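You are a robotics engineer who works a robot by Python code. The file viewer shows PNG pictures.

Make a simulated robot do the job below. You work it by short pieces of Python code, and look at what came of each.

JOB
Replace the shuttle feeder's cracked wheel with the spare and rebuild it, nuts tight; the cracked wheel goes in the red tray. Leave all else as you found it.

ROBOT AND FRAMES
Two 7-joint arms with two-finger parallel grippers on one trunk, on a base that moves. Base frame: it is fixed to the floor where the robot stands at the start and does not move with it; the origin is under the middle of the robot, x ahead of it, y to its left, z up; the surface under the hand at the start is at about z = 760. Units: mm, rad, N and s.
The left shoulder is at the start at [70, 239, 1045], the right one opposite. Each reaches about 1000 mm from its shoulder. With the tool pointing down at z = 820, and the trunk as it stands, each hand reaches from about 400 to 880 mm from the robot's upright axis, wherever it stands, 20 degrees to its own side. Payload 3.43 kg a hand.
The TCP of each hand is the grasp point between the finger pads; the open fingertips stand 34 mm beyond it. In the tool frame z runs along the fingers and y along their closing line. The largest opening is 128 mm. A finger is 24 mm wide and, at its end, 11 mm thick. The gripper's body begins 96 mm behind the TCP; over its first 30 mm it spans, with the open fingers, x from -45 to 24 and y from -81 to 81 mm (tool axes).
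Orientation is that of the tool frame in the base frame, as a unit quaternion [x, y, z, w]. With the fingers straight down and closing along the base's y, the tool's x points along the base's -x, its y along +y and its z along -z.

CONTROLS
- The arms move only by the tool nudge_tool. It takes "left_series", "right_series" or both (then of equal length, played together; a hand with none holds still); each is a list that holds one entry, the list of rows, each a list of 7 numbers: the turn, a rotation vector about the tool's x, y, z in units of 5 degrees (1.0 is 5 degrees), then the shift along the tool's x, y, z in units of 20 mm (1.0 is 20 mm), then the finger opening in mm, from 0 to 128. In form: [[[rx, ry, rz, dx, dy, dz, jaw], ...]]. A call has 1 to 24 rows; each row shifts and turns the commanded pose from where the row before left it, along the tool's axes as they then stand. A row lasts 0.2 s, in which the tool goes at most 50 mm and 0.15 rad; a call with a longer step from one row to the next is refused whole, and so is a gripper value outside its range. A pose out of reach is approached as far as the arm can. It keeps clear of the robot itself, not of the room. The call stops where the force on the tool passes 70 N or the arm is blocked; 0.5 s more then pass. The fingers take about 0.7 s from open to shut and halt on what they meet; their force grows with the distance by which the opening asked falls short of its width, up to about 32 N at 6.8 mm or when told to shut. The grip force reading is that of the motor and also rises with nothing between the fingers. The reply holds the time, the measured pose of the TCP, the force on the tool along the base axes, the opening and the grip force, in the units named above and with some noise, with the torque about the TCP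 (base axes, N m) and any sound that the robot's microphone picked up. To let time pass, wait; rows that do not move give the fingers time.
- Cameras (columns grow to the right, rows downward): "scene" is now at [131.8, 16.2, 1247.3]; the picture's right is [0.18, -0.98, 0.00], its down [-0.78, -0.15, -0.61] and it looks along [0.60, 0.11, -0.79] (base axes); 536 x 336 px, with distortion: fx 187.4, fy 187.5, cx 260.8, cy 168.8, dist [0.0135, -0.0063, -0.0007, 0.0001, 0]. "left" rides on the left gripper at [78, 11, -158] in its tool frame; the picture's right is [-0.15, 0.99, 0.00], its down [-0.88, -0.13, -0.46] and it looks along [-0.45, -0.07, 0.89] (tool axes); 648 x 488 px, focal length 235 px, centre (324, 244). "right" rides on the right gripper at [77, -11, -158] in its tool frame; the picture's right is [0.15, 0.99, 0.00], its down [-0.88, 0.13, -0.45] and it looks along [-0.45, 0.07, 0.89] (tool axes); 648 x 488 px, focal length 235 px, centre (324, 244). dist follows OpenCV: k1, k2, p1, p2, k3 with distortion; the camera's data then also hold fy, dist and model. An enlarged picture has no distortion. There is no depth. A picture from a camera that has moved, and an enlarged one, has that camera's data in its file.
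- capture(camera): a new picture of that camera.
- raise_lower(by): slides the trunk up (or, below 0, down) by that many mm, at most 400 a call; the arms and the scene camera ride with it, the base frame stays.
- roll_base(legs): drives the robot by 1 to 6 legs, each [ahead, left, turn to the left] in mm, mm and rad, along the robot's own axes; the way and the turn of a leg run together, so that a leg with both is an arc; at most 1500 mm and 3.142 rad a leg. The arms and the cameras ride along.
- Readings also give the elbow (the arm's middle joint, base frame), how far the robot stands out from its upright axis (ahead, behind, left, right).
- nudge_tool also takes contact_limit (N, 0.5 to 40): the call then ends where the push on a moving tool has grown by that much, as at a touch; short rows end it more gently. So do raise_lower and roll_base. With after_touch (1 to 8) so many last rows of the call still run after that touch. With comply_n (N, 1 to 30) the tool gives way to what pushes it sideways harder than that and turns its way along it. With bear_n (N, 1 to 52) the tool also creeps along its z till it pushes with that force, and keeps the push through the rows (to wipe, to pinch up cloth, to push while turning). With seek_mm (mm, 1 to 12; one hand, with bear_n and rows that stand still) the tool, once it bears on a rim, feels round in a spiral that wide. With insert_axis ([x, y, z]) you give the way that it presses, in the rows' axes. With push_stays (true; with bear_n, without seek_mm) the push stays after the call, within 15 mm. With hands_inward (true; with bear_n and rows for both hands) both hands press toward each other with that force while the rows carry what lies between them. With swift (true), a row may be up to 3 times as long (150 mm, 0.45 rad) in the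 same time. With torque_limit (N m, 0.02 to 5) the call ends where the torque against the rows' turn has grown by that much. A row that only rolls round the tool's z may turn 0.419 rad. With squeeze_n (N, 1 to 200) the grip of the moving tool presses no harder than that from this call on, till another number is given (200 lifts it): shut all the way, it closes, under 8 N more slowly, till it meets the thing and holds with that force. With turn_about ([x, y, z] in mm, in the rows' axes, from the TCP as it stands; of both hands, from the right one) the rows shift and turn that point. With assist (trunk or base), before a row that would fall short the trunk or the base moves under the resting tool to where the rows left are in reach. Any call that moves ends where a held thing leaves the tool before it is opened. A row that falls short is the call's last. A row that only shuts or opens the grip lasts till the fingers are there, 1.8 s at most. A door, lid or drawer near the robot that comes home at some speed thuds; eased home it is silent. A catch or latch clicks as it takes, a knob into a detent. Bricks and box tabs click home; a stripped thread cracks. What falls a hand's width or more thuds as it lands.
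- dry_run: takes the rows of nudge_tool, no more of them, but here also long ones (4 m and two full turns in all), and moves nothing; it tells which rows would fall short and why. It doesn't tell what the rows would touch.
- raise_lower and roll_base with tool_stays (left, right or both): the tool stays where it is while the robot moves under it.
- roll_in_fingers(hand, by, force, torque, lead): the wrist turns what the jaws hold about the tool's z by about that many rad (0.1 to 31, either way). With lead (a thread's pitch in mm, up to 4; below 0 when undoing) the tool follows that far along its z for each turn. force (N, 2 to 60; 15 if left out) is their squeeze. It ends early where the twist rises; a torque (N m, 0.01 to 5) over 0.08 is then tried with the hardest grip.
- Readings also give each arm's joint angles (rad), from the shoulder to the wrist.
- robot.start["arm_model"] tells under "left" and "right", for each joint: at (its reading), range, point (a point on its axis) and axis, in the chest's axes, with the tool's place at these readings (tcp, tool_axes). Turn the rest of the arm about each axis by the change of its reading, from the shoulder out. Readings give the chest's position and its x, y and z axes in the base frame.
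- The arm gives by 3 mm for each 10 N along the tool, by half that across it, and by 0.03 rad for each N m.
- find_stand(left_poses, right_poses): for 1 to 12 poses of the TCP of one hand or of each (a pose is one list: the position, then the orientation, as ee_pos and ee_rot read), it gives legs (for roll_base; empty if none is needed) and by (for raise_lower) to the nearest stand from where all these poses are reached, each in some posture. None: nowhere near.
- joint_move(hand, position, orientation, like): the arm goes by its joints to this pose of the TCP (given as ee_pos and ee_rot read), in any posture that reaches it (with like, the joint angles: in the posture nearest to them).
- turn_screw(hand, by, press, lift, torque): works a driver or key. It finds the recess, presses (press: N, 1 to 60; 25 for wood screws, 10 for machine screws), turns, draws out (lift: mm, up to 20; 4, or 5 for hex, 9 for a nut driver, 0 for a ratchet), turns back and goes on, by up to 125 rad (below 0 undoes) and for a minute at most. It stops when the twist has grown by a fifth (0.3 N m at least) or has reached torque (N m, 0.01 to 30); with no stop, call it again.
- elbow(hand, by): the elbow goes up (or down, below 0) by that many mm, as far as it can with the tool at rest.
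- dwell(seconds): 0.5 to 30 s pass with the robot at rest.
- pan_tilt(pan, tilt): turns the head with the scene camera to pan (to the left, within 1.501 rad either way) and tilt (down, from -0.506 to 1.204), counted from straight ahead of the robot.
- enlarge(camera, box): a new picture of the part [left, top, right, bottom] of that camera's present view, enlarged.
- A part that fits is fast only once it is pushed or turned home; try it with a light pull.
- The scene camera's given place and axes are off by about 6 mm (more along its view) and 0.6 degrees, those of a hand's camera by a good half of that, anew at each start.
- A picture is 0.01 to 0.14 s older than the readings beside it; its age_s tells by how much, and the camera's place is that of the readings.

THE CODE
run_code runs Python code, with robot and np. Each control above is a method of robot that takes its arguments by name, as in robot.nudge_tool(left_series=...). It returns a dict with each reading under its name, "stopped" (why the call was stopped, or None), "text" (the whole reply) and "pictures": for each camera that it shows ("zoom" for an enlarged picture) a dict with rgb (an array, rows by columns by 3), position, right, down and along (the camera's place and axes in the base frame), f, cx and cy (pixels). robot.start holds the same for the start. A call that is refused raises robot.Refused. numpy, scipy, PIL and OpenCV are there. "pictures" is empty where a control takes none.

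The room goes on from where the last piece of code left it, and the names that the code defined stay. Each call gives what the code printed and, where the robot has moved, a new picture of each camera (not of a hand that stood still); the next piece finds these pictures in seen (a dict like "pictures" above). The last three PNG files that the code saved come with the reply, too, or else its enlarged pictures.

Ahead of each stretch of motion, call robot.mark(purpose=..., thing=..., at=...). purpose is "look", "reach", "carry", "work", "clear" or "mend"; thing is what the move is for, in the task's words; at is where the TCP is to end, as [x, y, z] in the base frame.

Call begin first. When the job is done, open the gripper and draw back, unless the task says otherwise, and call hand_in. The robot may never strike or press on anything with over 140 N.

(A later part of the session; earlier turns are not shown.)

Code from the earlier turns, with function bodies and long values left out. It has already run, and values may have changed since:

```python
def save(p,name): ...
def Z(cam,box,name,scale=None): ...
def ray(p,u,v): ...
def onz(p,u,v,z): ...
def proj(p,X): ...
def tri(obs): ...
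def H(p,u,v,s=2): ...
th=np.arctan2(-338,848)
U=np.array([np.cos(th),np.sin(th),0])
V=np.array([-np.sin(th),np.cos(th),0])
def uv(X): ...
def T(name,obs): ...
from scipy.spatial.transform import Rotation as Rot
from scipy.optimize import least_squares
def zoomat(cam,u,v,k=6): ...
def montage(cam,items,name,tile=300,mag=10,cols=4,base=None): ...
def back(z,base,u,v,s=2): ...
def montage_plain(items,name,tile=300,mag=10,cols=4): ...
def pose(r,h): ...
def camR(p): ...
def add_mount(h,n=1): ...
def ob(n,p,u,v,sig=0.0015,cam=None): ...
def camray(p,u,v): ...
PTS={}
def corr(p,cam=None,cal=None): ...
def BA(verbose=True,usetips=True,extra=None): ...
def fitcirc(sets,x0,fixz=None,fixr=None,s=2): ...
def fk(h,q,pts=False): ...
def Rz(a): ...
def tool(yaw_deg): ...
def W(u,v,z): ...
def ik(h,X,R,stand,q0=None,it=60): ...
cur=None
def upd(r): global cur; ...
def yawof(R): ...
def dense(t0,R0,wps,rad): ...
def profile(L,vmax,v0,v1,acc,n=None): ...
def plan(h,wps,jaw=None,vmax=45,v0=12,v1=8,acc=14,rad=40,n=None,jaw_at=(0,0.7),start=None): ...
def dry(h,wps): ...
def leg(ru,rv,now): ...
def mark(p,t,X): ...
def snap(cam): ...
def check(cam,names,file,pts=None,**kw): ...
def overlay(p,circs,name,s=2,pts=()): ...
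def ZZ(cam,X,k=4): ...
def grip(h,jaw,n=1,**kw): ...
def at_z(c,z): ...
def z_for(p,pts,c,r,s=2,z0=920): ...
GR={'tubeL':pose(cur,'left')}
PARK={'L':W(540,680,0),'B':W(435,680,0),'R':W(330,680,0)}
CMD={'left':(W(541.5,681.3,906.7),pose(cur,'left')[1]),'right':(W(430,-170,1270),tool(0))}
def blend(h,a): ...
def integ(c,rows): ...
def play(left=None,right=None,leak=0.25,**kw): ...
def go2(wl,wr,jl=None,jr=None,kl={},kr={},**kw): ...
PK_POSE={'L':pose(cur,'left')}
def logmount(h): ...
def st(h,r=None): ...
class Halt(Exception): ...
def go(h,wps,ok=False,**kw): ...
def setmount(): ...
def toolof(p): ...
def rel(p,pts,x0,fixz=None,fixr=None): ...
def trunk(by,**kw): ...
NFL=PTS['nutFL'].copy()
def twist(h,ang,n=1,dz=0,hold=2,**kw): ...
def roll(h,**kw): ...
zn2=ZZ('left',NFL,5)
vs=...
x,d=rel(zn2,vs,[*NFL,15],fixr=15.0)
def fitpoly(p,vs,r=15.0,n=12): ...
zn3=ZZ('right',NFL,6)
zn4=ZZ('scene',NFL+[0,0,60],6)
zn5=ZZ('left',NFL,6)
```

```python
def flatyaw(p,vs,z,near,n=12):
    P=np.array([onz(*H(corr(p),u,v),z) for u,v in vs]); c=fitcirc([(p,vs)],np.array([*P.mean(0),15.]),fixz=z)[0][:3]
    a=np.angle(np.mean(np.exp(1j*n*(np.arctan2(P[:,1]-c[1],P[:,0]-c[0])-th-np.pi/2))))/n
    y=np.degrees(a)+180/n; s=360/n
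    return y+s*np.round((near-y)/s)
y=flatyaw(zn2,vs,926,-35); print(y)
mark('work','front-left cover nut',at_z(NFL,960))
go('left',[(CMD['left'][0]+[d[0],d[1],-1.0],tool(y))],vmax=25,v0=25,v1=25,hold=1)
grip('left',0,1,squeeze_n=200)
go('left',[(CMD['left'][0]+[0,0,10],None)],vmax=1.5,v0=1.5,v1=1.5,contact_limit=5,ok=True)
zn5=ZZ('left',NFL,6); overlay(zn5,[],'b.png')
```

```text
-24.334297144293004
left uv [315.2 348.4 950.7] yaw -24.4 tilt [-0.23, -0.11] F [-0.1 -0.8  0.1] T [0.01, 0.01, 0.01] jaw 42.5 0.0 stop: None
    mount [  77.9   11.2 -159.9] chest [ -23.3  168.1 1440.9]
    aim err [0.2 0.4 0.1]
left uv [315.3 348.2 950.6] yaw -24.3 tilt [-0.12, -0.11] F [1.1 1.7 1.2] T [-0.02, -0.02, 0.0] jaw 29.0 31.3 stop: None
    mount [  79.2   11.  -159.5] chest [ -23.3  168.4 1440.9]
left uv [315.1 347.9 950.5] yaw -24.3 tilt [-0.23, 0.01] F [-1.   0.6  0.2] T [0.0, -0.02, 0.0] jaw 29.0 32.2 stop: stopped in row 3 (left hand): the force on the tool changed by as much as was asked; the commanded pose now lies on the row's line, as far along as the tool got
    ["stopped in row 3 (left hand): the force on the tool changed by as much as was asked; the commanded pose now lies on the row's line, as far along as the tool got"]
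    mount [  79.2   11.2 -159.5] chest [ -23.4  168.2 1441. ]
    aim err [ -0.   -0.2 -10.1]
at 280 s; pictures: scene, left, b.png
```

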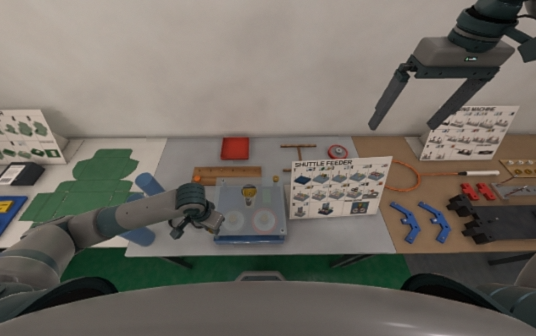

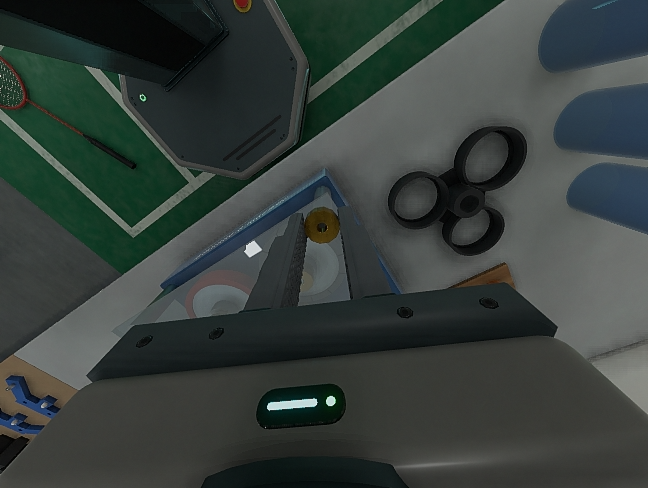

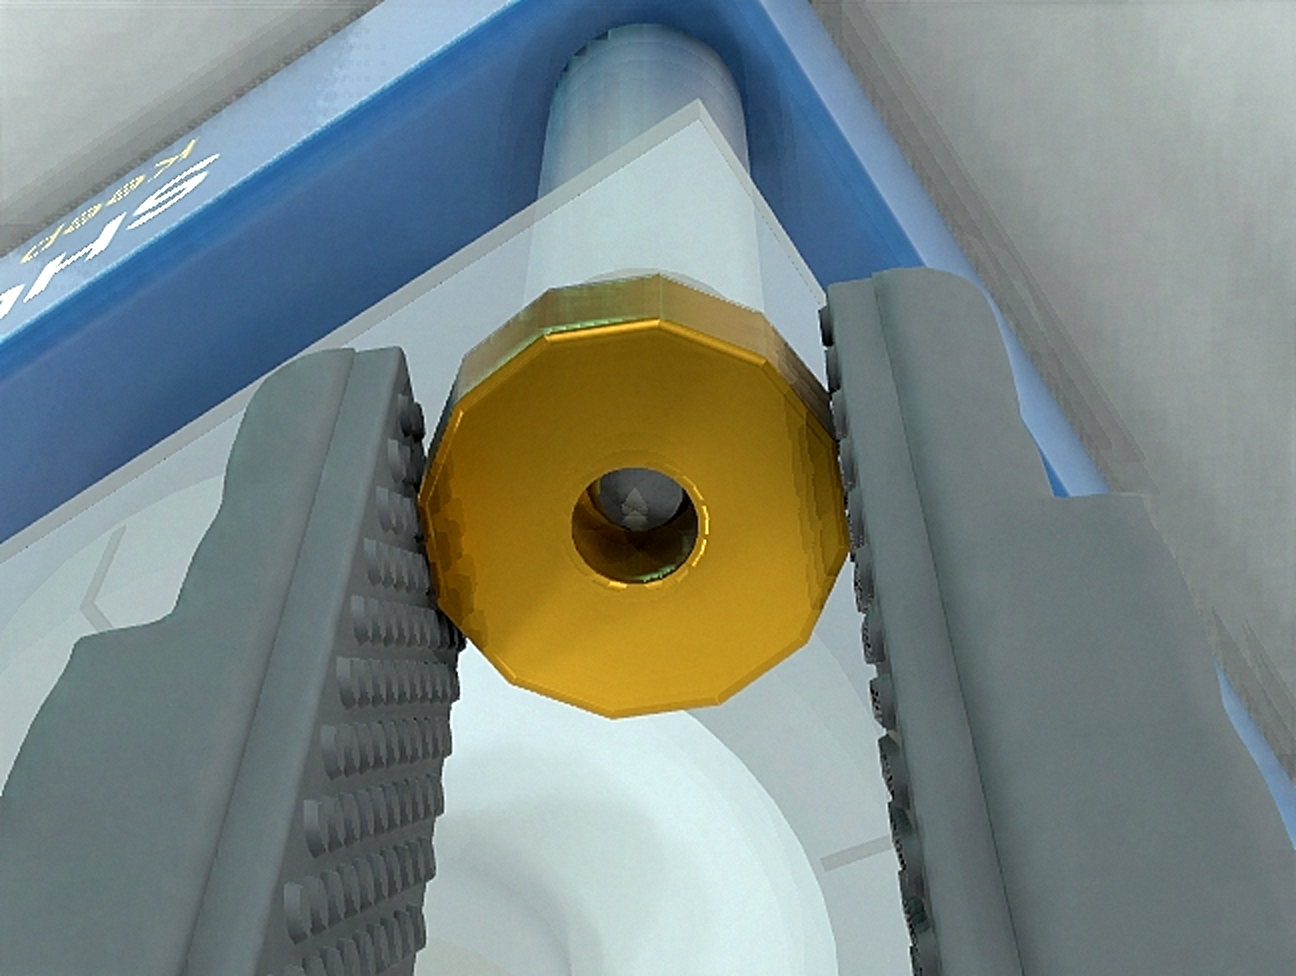

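```python
r=twist('left',-1.571,8,dz=-0.4,torque_limit=0.4)
print(r['text'])
zn5=ZZ('left',NFL,6); overlay(zn5,[],'b.png')
```

```text
left uv [314.6 349.  950.3] yaw 66.0 tilt [0.17, 0.32] F [0.8 4.5 1.6] T [0.07, -0.03, 0.04] jaw 29.0 32.0 stop: None
    mount [  77.    12.2 -159.6] chest [ -24.1  168.2 1441.4]
t: 282.1
left_ee_pos: [421.5, 207.7, 950.3]
left_ee_rot: [-0.377, 0.926, 0.001, 0.003]
left_ft_force: [2.4, 3.9, 1.6]
left_mean force: [1.42, 4.06, 1.49]
left_wrist_torque: [0.07, -0.03, 0.04]
left_gripper_width: 29.0
left_finger_force: 32.0
left_joint angles: [0.361, 0.672, -1.002, 2.32, 0.686, -1.859, 2.384]
left_elbow: [411.4, 534.9, 1113.7]
right_ee_pos: [335.2, -313.4, 1364.6]
right_ee_rot: [0.189, 0.982, 0.001, -0.001]
right_ft_force: [0.2, -0.1, -0.6]
right_mean force: [0.54, -0.33, 0.18]
right_wrist_torque: [0.02, 0.03, 0.02]
right_gripper_width: 128.0
right_finger_force: 0.0
right_joint angles: [1.792, 1.105, -1.351, 2.159, 1.895, -1.857, 1.114]
right_elbow: [71.7, -505.1, 1493.0]
left joints allow a turn about the tool's z of: [6.283, -0.698]
trunk travel left (down, up): [-916.0, 24.0]
robot x, y, heading: [38.1, 168.5, -0.378]
stands out: [510.0, 299.0, 567.0, 684.0]
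chest position: [39.9, 165.2, 1441.4]
chest axes: [[0.9284, -0.3715, -0.0025], [0.3715, 0.9284, 0.0001], [0.0023, -0.0011, 1.0]]
head pan, tilt: [-0.002, 0.949]
at 282 s; pictures: scene, left, b.png
```

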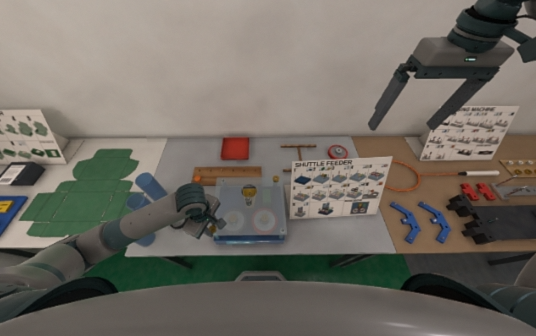

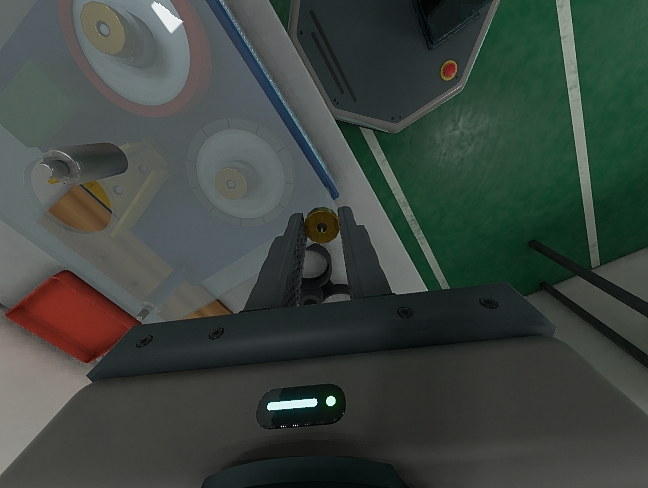

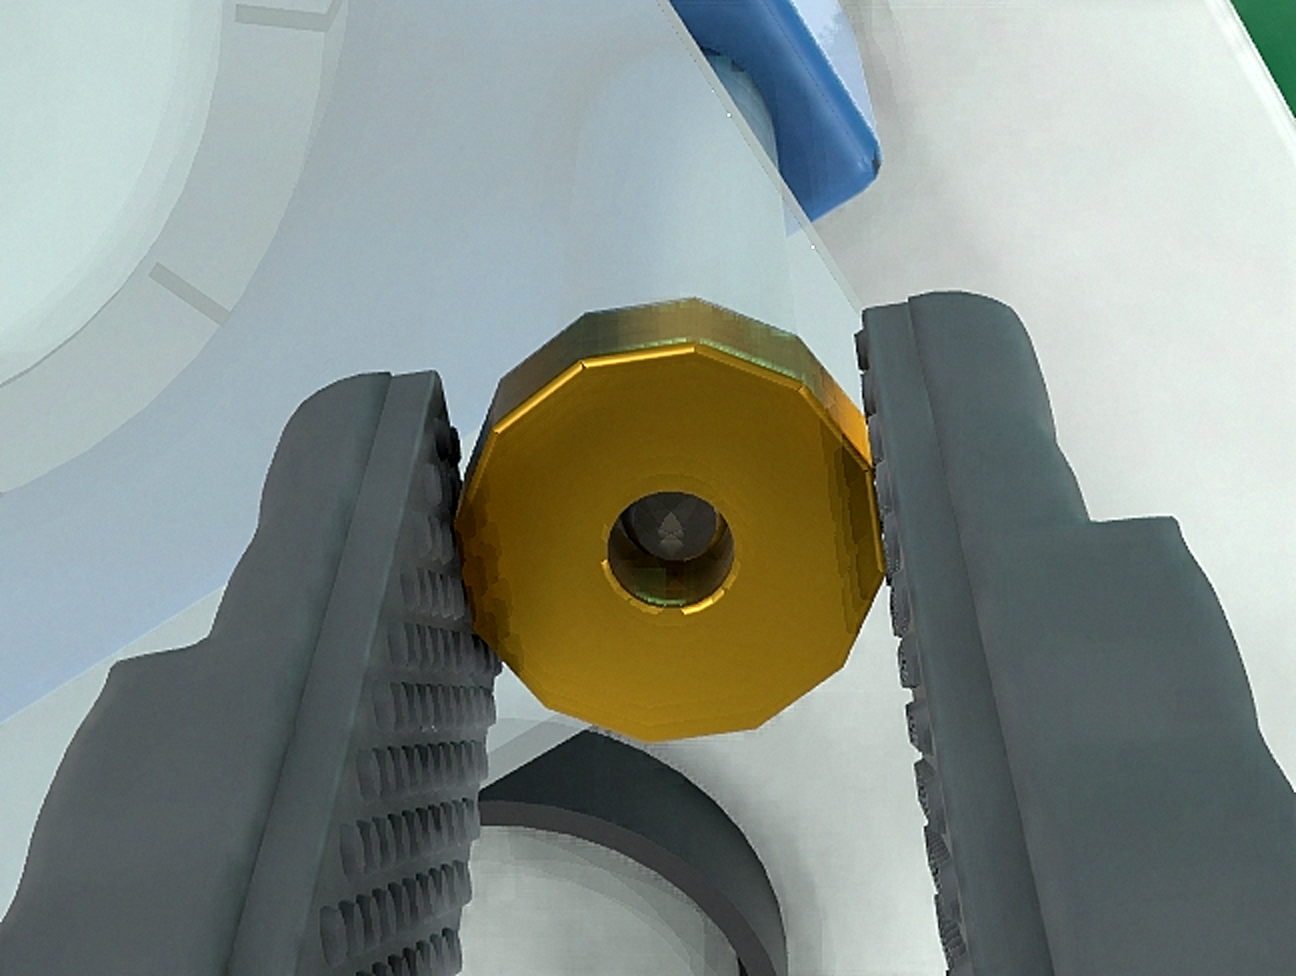

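```python
c=CMD['left'][0]
for y2 in (-60,-100,-150):
    dry('left',[(c,tool(0)),(c,tool(y2))])
dry('left',[(c,tool(95))])
print(uv(c),yawof(CMD['left'][1]))
```

```text
left dry: every row is in reach
left dry: every row is in reach
left dry: every row is in reach
left dry: every row is in reach
[315.1 348.1 951. ] 65.66410082907669
at 282 s; pictures: scene
```

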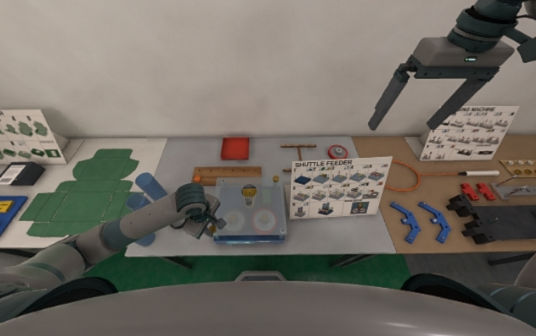

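```python
def rowsz(ang,dz,jaw,step=0.41):
    n=max(1,int(np.ceil(abs(ang)/step)))
    return [[0,0,float(ang/n/np.radians(5)),0,0,float(dz/n/20),jaw]]*n
def still(j,n=1): return [[0,0,0,0,0,0,j]]*n
def brief(h):
    t,R=pose(cur,h); print('  t%.0f'%cur['t'],uv(t),'yaw %.0f'%yawof(R),'tilt',np.round(np.degrees([R[:,2]@U,R[:,2]@V]),1).tolist(),'meanF',uv(np.array(cur.get(h+'_mean force',cur[h+'_ft_force']))),'Tz',cur[h+'_wrist_torque'][2],'jaw',cur[h+'_gripper_width'],'elb',int(cur[h+'_elbow'][2]),'j7',cur[h+'_joint angles'][6],cur['stopped'] or '',[l for l in cur['text'].split('\n') if 'heard' in l])
grip('left',40)
r=upd(robot.elbow(hand='left',by=150)); st('left'); brief('left')
play(left=rowsz(np.pi*7/6,0,40)+still(40,2),leak=0); brief('left')
zn2=ZZ('left',NFL+[0,0,5],6); overlay(zn2,[],'b.png')
```

```text
left uv [314.3 347.5 950. ] yaw 66.5 tilt [-0.15, 0.65] F [ 1.3 -0.2 -0.6] T [-0.02, 0.02, 0.0] jaw 40.0 0.0 stop: None
    mount [  77.6   11.3 -159.9] chest [ -24.3  167.1 1440.6]
left uv [314.7 347.8 950.3] yaw 66.0 tilt [-0.16, 0.17] F [ 0.6 -0.6  1. ] T [0.0, -0.01, 0.0] jaw 40.0 0.0 stop: None
    mount [  77.6   12.7 -159.8] chest [ -23.4  166.7 1443. ]
  t286 [314.7 347.8 950.3] yaw 66 tilt [-0.2, 0.2] meanF [ 0.6 -0.6  1. ] Tz 0.0 jaw 40.0 elb 1254 j7 2.827  []
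  t288 [316.9 346.9 952.2] yaw -144 tilt [-0.3, -0.0] meanF [-0.2 -0.3  0.3] Tz 0.0 jaw 40.0 elb 1411 j7 -0.33  []
at 288 s; pictures: scene, left, b.png
```

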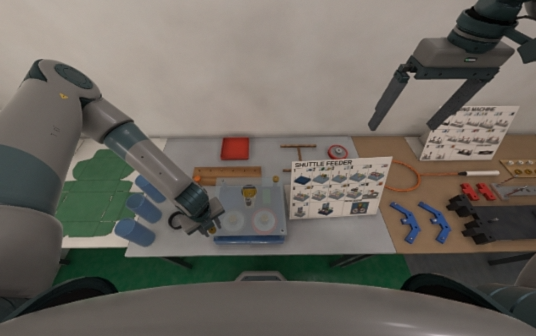

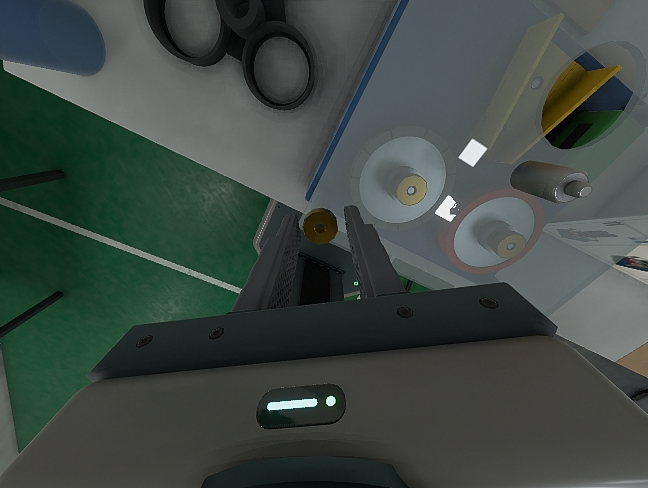

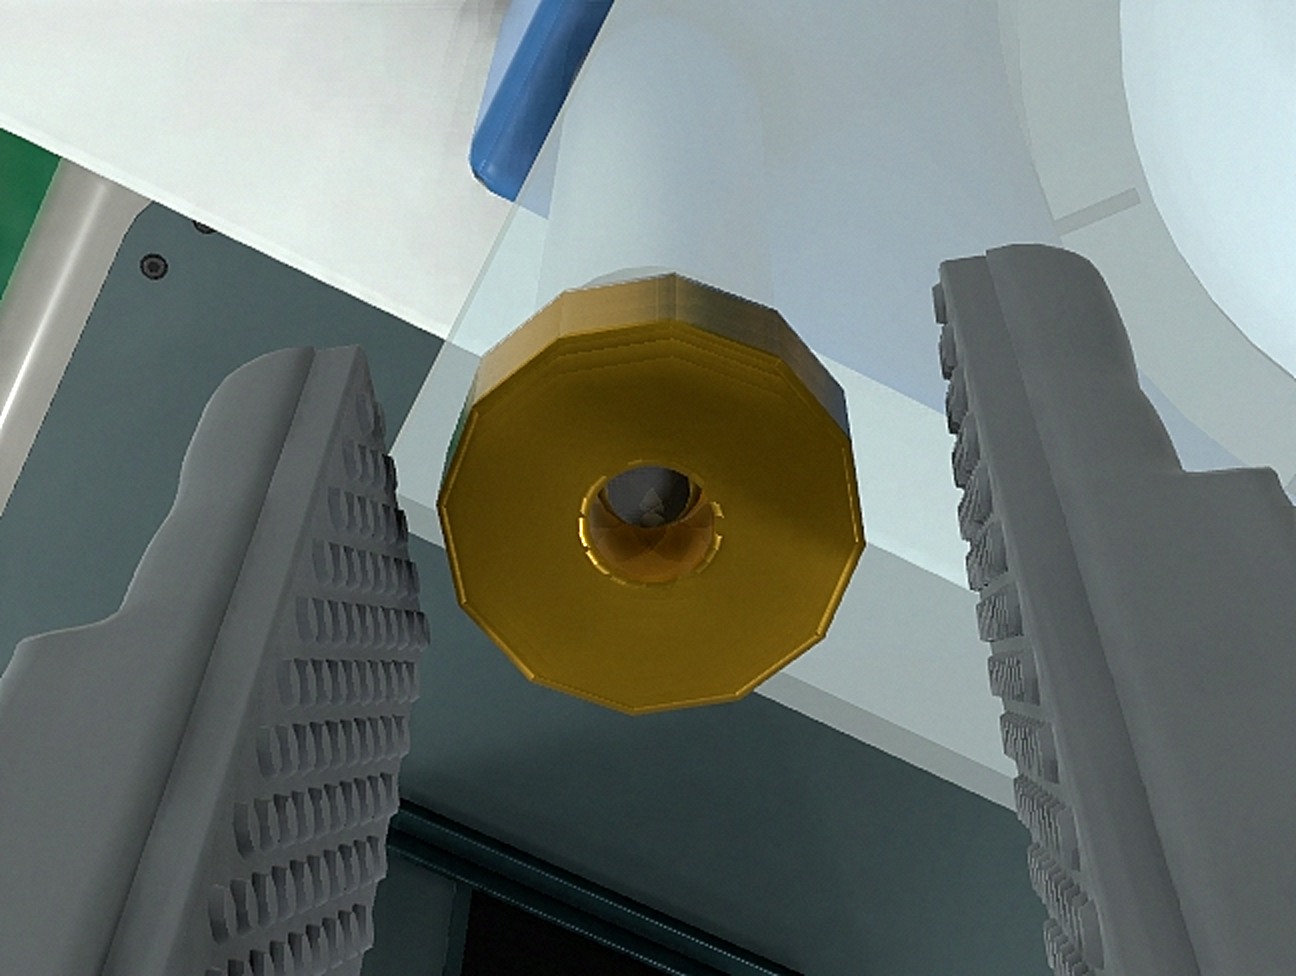

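```python
PITCH=1.25
def stroke(h,ang,torque=0.45,pitch=None):
    p=PITCH if pitch is None else pitch
    r=play(**{h:still(0)},leak=0)
    r=play(**{h:rowsz(ang,ang/(2*np.pi)*p,0)+still(0,2)},leak=0,torque_limit=torque); brief(h); return r
def swing(h,ang,jaw=40,dz=0):
    r=play(**{h:still(jaw)+rowsz(ang,dz,jaw)},leak=0)
    if r['stopped']: brief(h); raise Halt(r['stopped'])
def pulltest(h,lim=5,L=12):
    c=CMD[h]; z0=pose(cur,h)[0][2]
    r=play(**{h:[[0,0,0,0,0,-2/20,0]]*int(L/2)},leak=0,contact_limit=lim); dz=pose(cur,h)[0][2]-z0
    print('   pull: rose %.1f'%dz,'held' if r['stopped'] else 'FREE'); return not r['stopped']
A=np.pi*7/6; tot=0.05+6.283+12.566+8.5+1.571
for i in range(4):
    r=stroke('left',-A); tot+=A
    if r['stopped']: break
    if pulltest('left'): break
    swing('left',A)
print('turns',tot/2/np.pi); st('left')
zn2=ZZ('left',NFL+[0,0,10],6); overlay(zn2,[],'b.png')
```

```text
t291 [315.6 349.7 953.3] yaw 66 tilt [-0.5, 0.3] meanF [-1.1  1.5  0.2] Tz 0.0 jaw 26.9 elb 1199 j7 2.667  []
   pull: rose 10.7 FREE
turns 5.1940520347055426
left uv [313.9 347.  964. ] yaw 65.8 tilt [-0.4, 0.09] F [ 0.6 -0.3  0. ] T [-0.03, 0.0, -0.06] jaw 26.9 32.2 stop: None
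    mount [  76.1   12.5 -158.8] chest [ -24.1  166.9 1441.7]
at 293 s; pictures: scene, left, b.png
```

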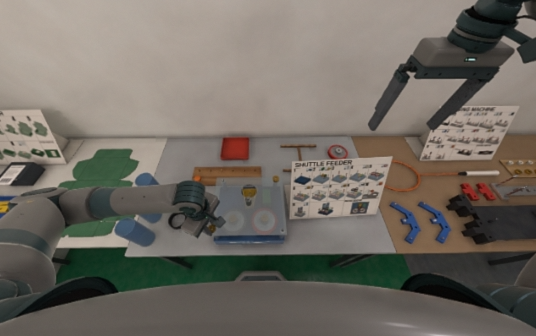

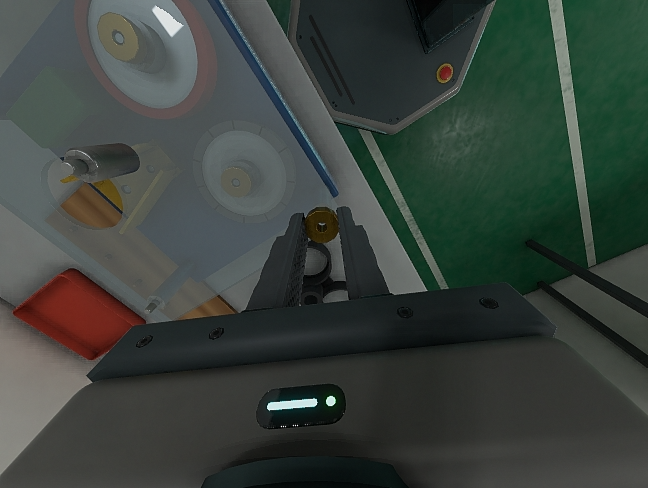

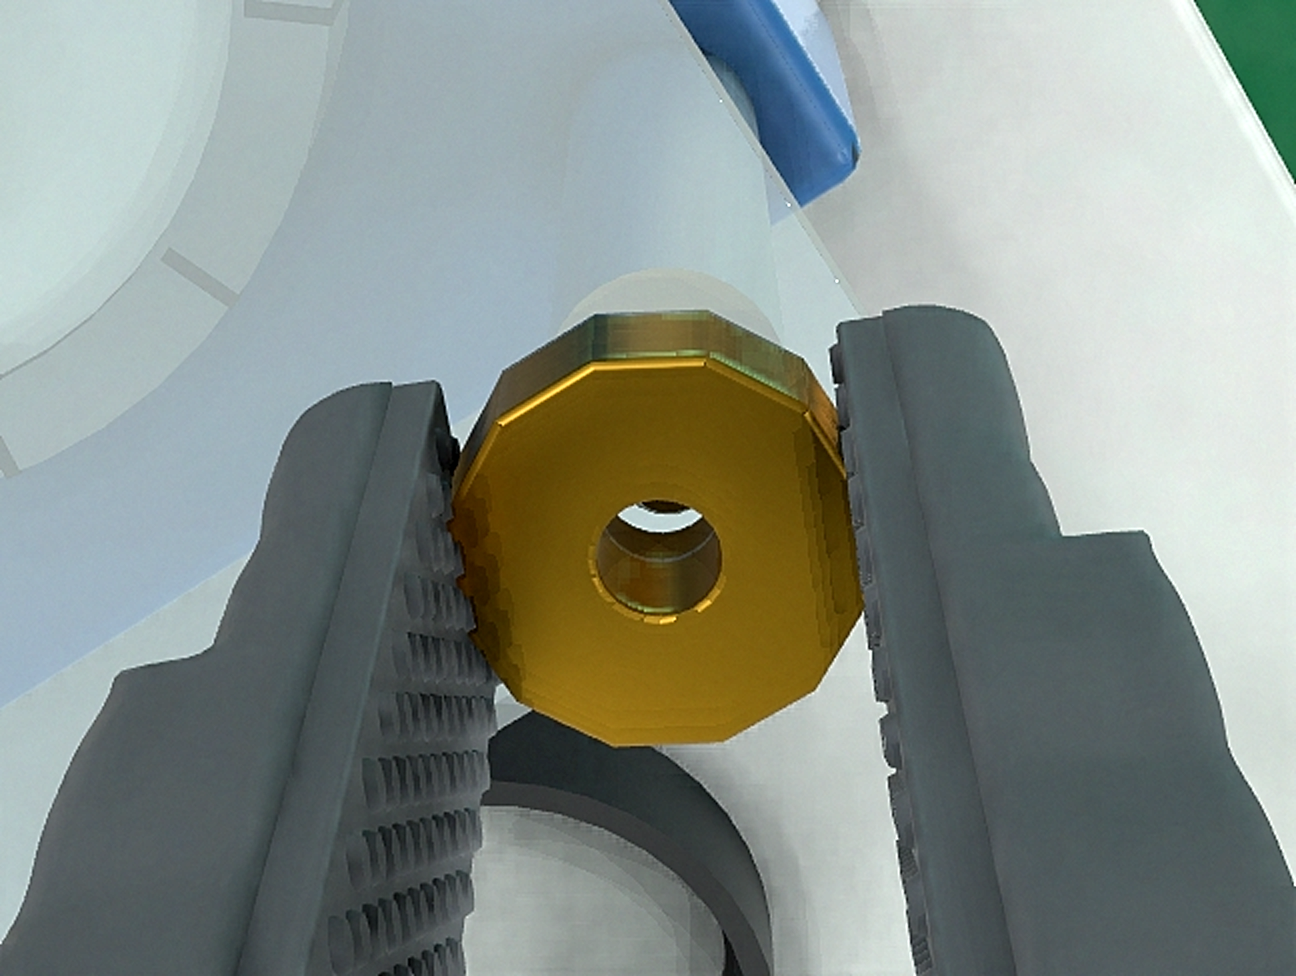

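```python
PARK['nutFL']=W(635,445,0)
mark('carry','front-left cover nut',at_z(PARK['nutFL'],804))
c=CMD['left'][0]
go('left',[(c+[0,0,25],None),(W(590,440,985),tool(8)),(at_z(PARK['nutFL'],900),tool(0)),(at_z(PARK['nutFL'],816),None)],rad=[12,50,40])
go('left',[(at_z(CMD['left'][0],794),tool(0))],vmax=2.5,v0=2.5,v1=2.5,contact_limit=3,ok=True)
PK_POSE['nutFL']=pose(cur,'left')
z1=ZZ('left',at_z(PARK['nutFL'],775),5); overlay(z1,[],'a.png')
zs6=ZZ('scene',NFL,6); overlay(zs6,[],'b.png')
```

```text
left uv [634.9 442.4 815.5] yaw 0.1 tilt [-0.13, 0.09] F [ 0.   0.5 -0.5] T [0.02, -0.02, 0.0] jaw 26.9 32.2 stop: None
    mount [  77.1   11.6 -161. ] chest [ -21.4  166.3 1440.2]
    aim err [-0.1 -2.6 -0.5]
left uv [634.6 444.2 804.7] yaw 0.1 tilt [-0.13, 0.09] F [ 0.2 -0.6 -0.5] T [0.02, 0.03, 0.01] jaw 26.9 32.0 stop: stopped in row 7 (left hand): the force on the tool changed by as much as was asked; the commanded pose now lies on the row's line, as far along as the tool got
    ["stopped in row 7 (left hand): the force on the tool changed by as much as was asked; the commanded pose now lies on the row's line, as far along as the tool got"]
    mount [  78.5   11.8 -159.1] chest [ -21.2  166.5 1440.2]
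    aim err [-0.4 -0.1 10.7]
at 298 s; pictures: scene, left, a.png, b.png
```

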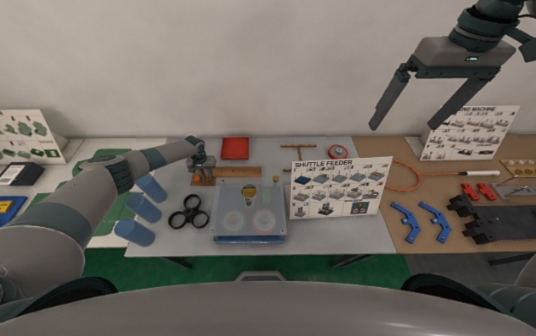

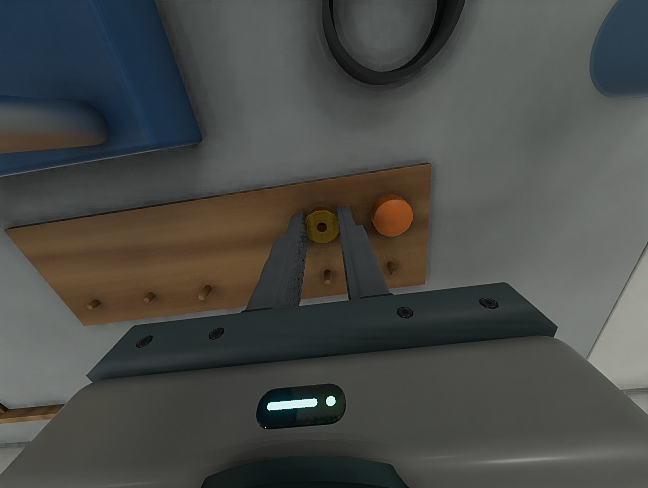

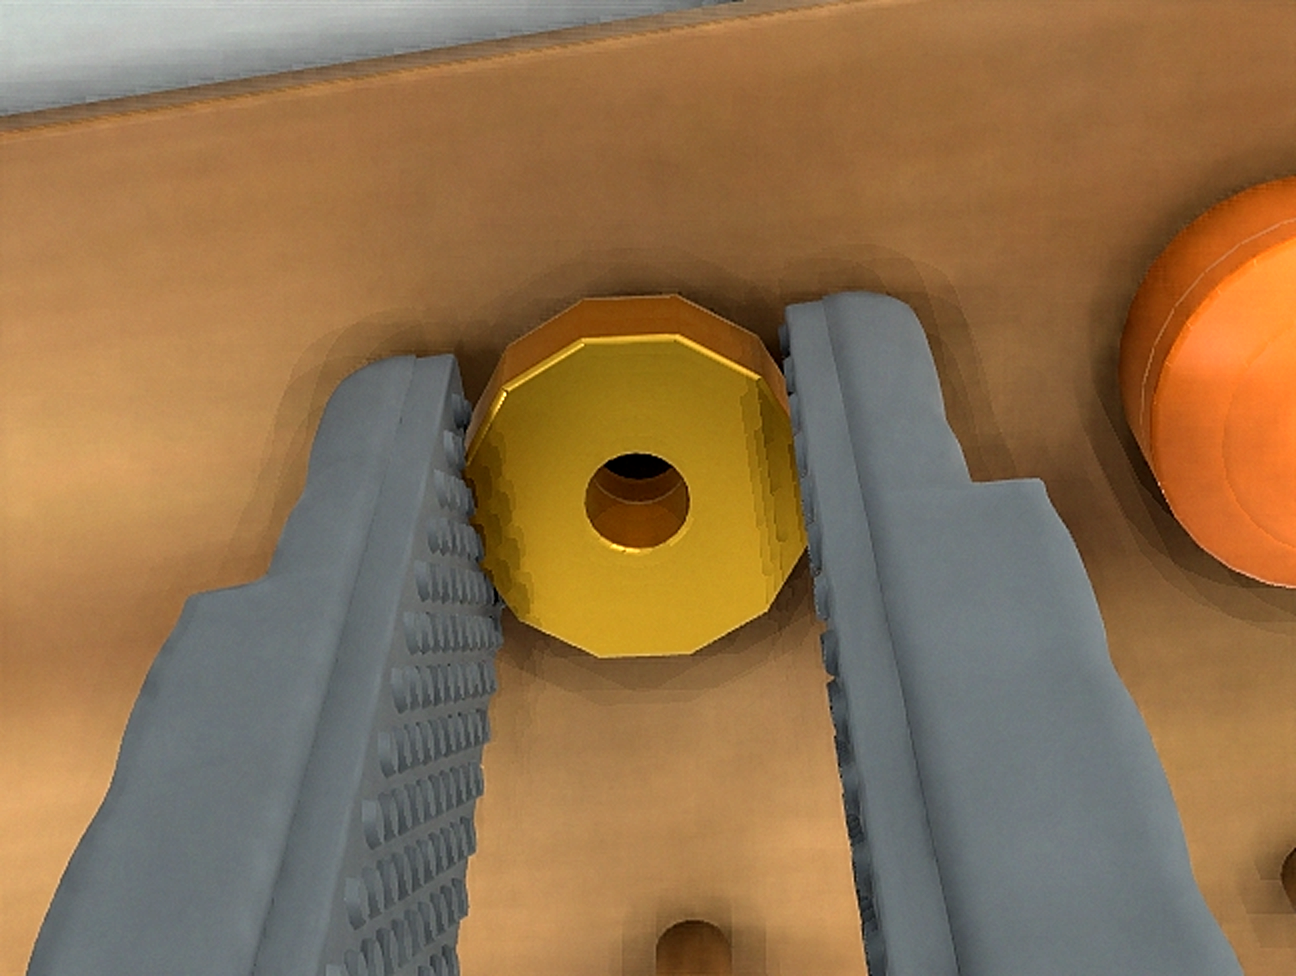

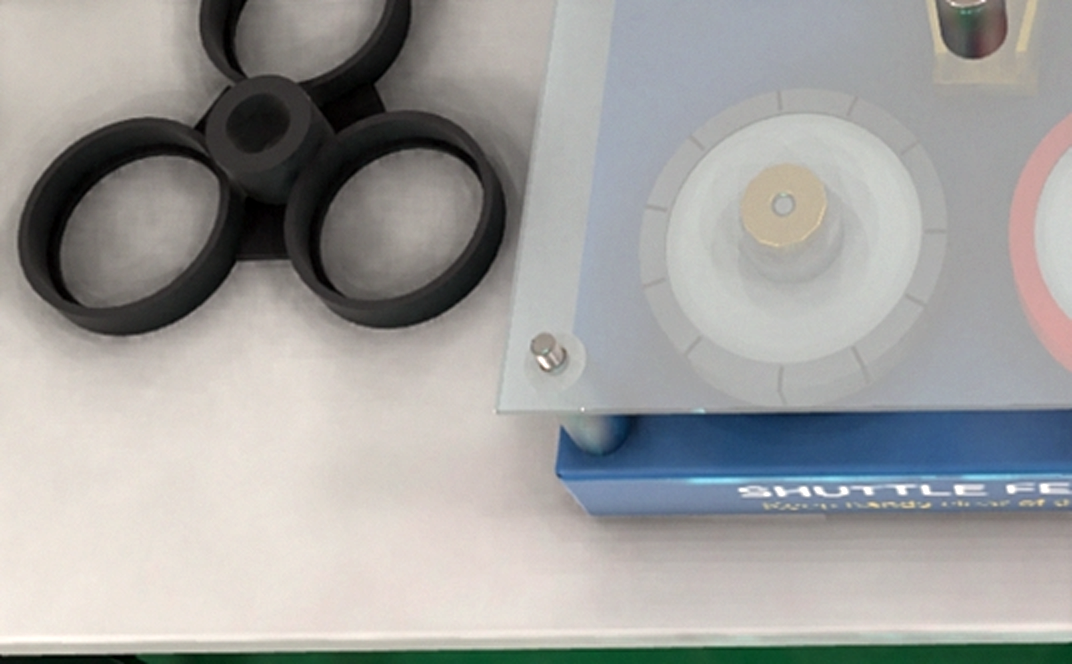

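```python
NBR=PTS['nutBR'].copy()
mark('clear','front-left cover nut',at_z(PARK['nutFL'],860))
grip('left',44)
mark('reach','back-right cover nut',at_z(NBR,945))
wp=[(at_z(CMD['left'][0],900),None),(W(615,390,1010),tool(-30)),(at_z(NBR,1010),tool(-150)),(at_z(NBR,972),None)]
dry('left',wp+[(at_z(NBR,945),None),(at_z(NBR,945),tool(-40)),(at_z(NBR,945),tool(60))])
go('left',wp,rad=[40,60,20])
brief('left')
z1=ZZ('left',NBR,5); overlay(z1,[[*NBR,15]],'a.png')
```

```text
left uv [634.7 443.8 805. ] yaw 0.1 tilt [-0.13, 0.09] F [-0.   0.1 -1.2] T [0.0, 0.02, 0.02] jaw 44.2 0.0 stop: None
    mount [  78.3   11.8 -159.1] chest [ -21.6  166.3 1440.2]
left dry: every row is in reach
left uv [541.2  93.6 970.4] yaw -150.2 tilt [0.0, 0.0] F [-0.2 -0.2  0.2] T [0.0, -0.03, 0.0] jaw 44.2 0.0 stop: None
    mount [  76.4    9.2 -160.1] chest [ -22.5  165.4 1441.5]
    aim err [ 0.2 -1.4 -1.6]
  t305 [541.2  93.6 970.4] yaw -150 tilt [0.0, 0.0] meanF [-0.2 -0.2  0.2] Tz 0.0 jaw 44.2 elb 1294 j7 -1.223  []
at 305 s; pictures: scene, left, a.png
```

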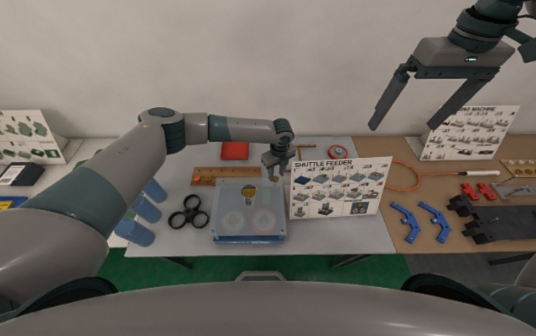

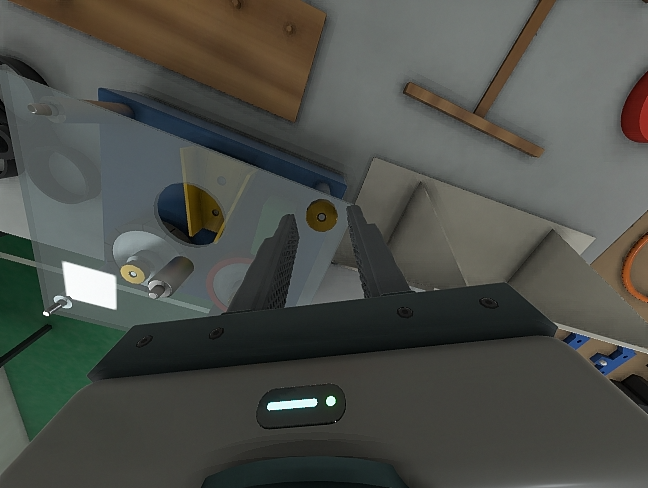

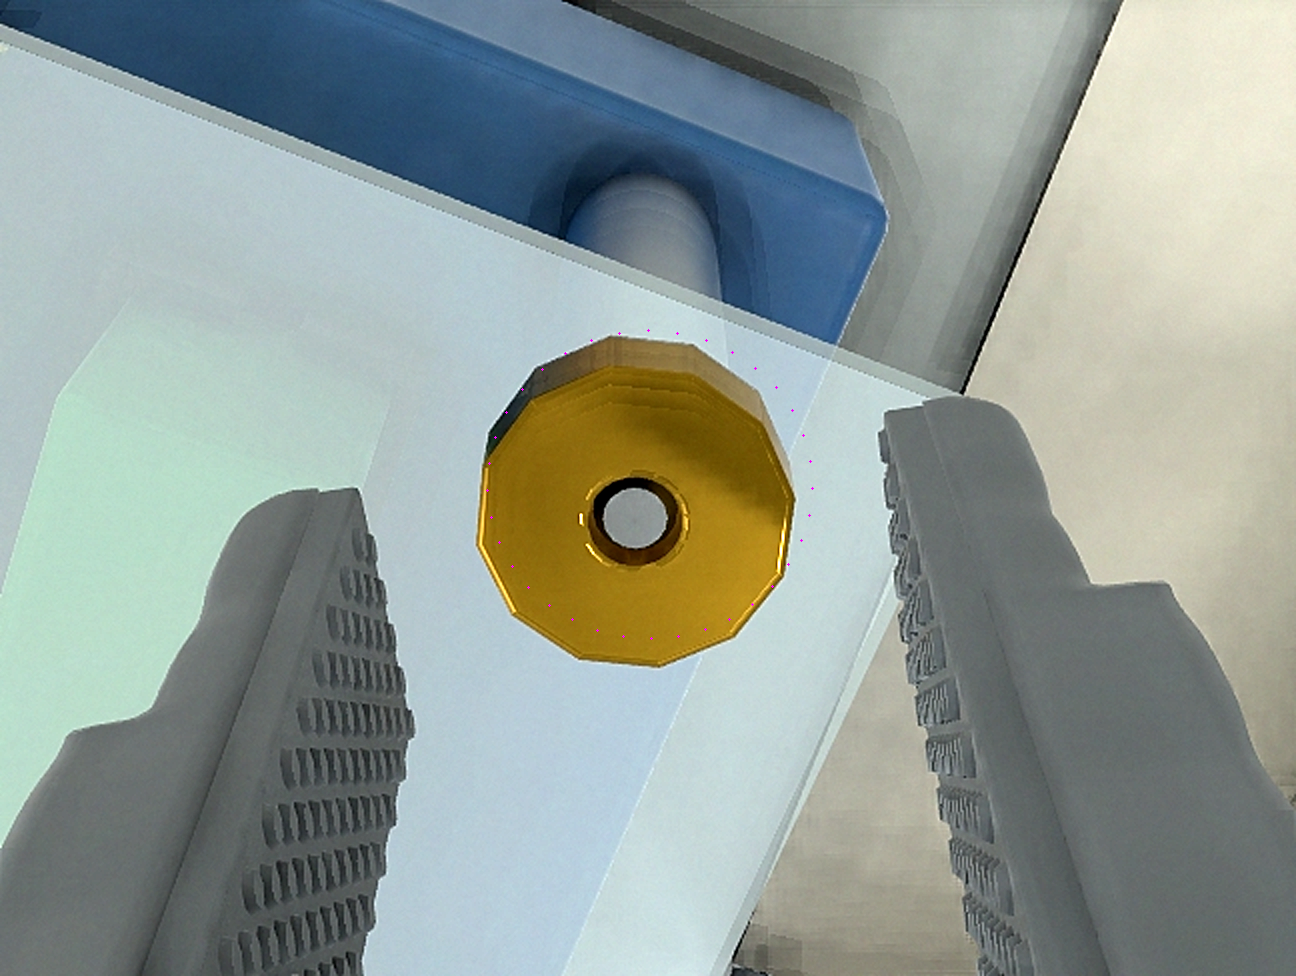

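```python
vs=[(613,366),(697,375),(766,424),(795,498),(782,577),(734,636),(661,667),(578,657),(512,613),(477,544),(485,463),(535,398)]
def nutrel(p,vs,X,r=15.0):
    x1,d1=rel(p,vs,[*X,r],fixr=r)
    zt=pose(cur,p['cam'])[0][2]; zc=toolof(p)[0][2]
    z=0.5*x1[2]+0.5*(X[2]+0.5*(zc-zt))
    return rel(p,vs,[*X,r],fixz=z)
x,d=nutrel(z1,vs,NBR)
y=flatyaw(z1,vs,x[2],-195); print(y)
go('left',[(CMD['left'][0]+[d[0],d[1],d[2]+24.5],tool(y))],vmax=45,v0=45,v1=20,hold=1)
brief('left')
z1=ZZ('left',NBR,5); overlay(z1,[],'a.png')
```

```text
fit [537.5  95.  921.1] r 15.0 res 0.17 tool at [538.3  94.7 971.2] in tool [-0.5 -0.7 50.1]
fit [537.7  95.1 921.4] r 15.0 res 0.17 tool at [538.3  94.7 971.2] in tool [-0.4 -0.7 49.8]
-195.38391411029878
left uv [538.7  96.  946.3] yaw 164.5 tilt [-0.24, 0.1] F [-0.3  0.1 -0.2] T [-0.02, 0.0, -0.04] jaw 44.2 0.1 stop: None
    mount [  78.4   11.5 -159.5] chest [ -21.4  165.9 1439.9]
    aim err [-1.8  0.9 -0. ]
  t307 [538.7  96.  946.3] yaw 165 tilt [-0.2, 0.1] meanF [-0.3  0.1 -0.2] Tz -0.04 jaw 44.2 elb 1302 j7 -2.016  []
at 307 s; pictures: scene, left, a.png
```

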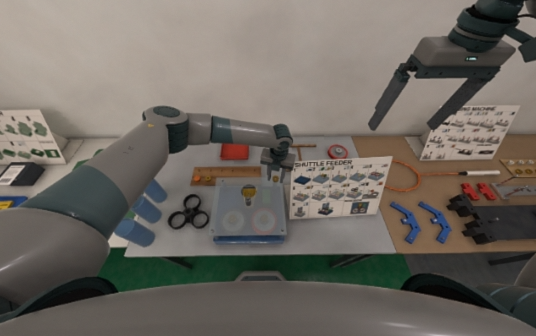

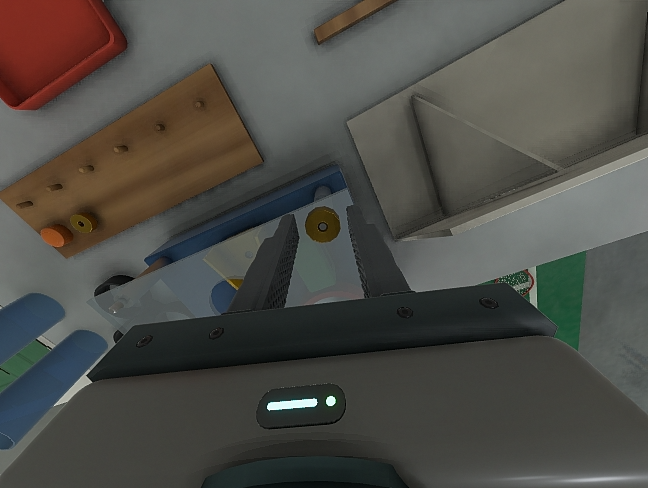

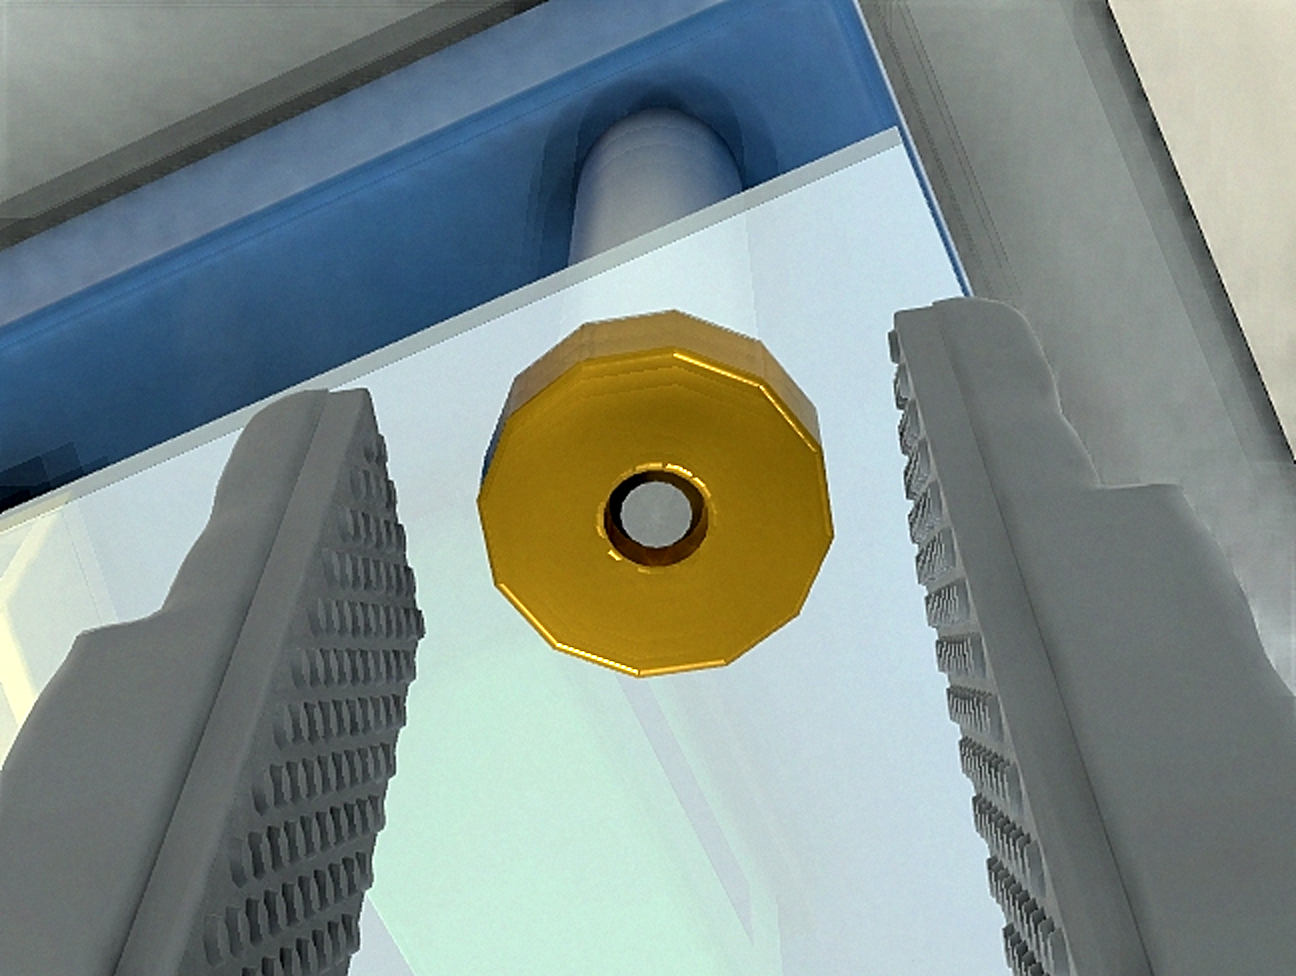

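```python
mark('work','back-right cover nut',at_z(NBR,962))
grip('left',0,1)
GR['nutBR']=pose(cur,'left')
A=np.pi*4/3
r=play(left=rowsz(-0.12,0,0,step=0.03)+rowsz(-A+0.12,-A/2/np.pi*PITCH,0)+still(0,2),leak=0,torque_limit=0.2); brief('left'); print(r['stopped'])
```

```text
left uv [538.5  95.3 946.3] yaw 164.5 tilt [-0.34, -0.13] F [-0.7 -2.8  0.2] T [-0.14, 0.03, -0.03] jaw 27.6 31.7 stop: None
    mount [  78.4   11.  -159.8] chest [ -21.4  165.5 1439.8]
  t311 [539.4  95.1 946.6] yaw 45 tilt [0.3, 0.2] meanF [-0.3 -3.5  0.3] Tz -0.05 jaw 27.1 elb 1191 j7 2.002  []
None
at 311 s; pictures: scene, left
```

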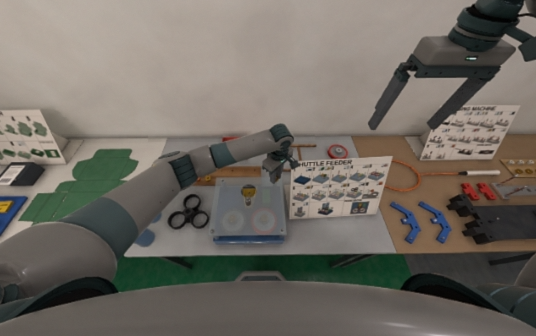

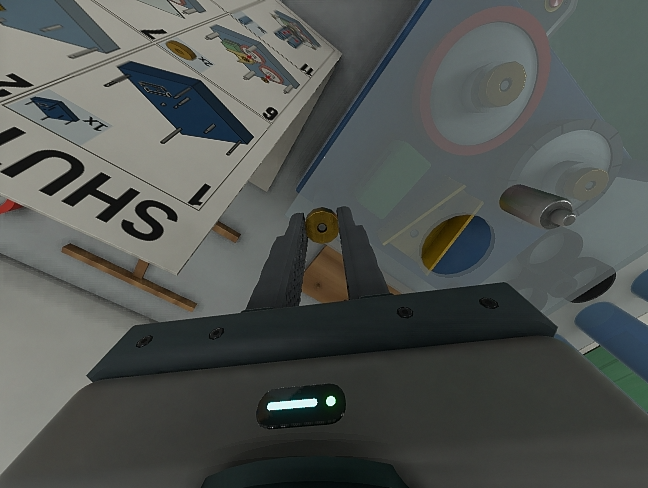

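```python
def recentre_rows(h,rows,gain=0.12,cap=1.0):
    F=np.array(cur.get(h+'_mean force',[0,0,0]),float); F[2]=0; d=F*gain
    if np.linalg.norm(F)<2: return rows
    d*=min(1,cap/np.linalg.norm(d)); e=CMD[h][1].T@d/20
    rows=[list(w) for w in rows]; rows[0][3]+=float(e[0]); rows[0][4]+=float(e[1]); rows[0][5]+=float(e[2]); return rows
def swing(h,ang,jaw=40,dz=0,rc=True):
    rows=rowsz(ang,dz,jaw)
    if rc: rows=recentre_rows(h,rows)
    r=play(**{h:still(jaw)+rows},leak=0)
    if r['stopped']: brief(h); raise Halt(r['stopped'])
def undo(h,A,done,jaw=40,first_test=4.55,maxturn=6.5):
    while done<maxturn*2*np.pi:
        swing(h,A,jaw)
        r=stroke(h,-A); done+=A
        if r['stopped']: raise Halt(r['stopped'])
        if done/2/np.pi>first_test and pulltest(h): print('off after',done/2/np.pi); return True
    return False
print(undo('left',A,A)); st('left')
zn2=ZZ('left',NBR+[0,0,15],6); overlay(zn2,[],'b.png')
```

```text
t318 [539.5  94.5 947.6] yaw 44 tilt [-0.1, -0.1] meanF [-1.1 -1.1 -3.2] Tz -0.06 jaw 28.5 elb 1193 j7 2.0  []
  t325 [541.   95.2 949.4] yaw 45 tilt [0.0, -0.3] meanF [-3.1 -2.8  0.8] Tz -0.01 jaw 28.8 elb 1193 j7 1.997  []
  t333 [541.1  94.9 950.9] yaw 45 tilt [0.2, 0.1] meanF [ 3.1 -1.2  1.4] Tz -0.07 jaw 27.0 elb 1194 j7 2.012  []
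  t340 [541.5  95.  951.4] yaw 45 tilt [-0.2, 0.0] meanF [-1.   0.4 -3.3] Tz -0.03 jaw 28.6 elb 1198 j7 2.012  []
  t346 [541.6  95.  954. ] yaw 45 tilt [-0.2, 0.0] meanF [-0.9  0.1 -2. ] Tz 0.0 jaw 28.7 elb 1200 j7 2.014  []
  t353 [540.2  97.5 952.9] yaw 45 tilt [0.3, 0.0] meanF [ 3.8 -0.  -0.2] Tz -0.01 jaw 26.8 elb 1201 j7 2.03  []
   pull: rose 11.6 FREE
off after 4.666666666666666
True
left uv [538.8  94.4 964.5] yaw 44.3 tilt [-0.16, 0.03] F [-0.8 -0.5 -0.9] T [0.01, -0.01, 0.02] jaw 26.8 31.9 stop: None
    mount [  76.2   12.6 -160.1] chest [ -22.7  165.6 1440.6]
at 355 s; pictures: scene, left, b.png
```

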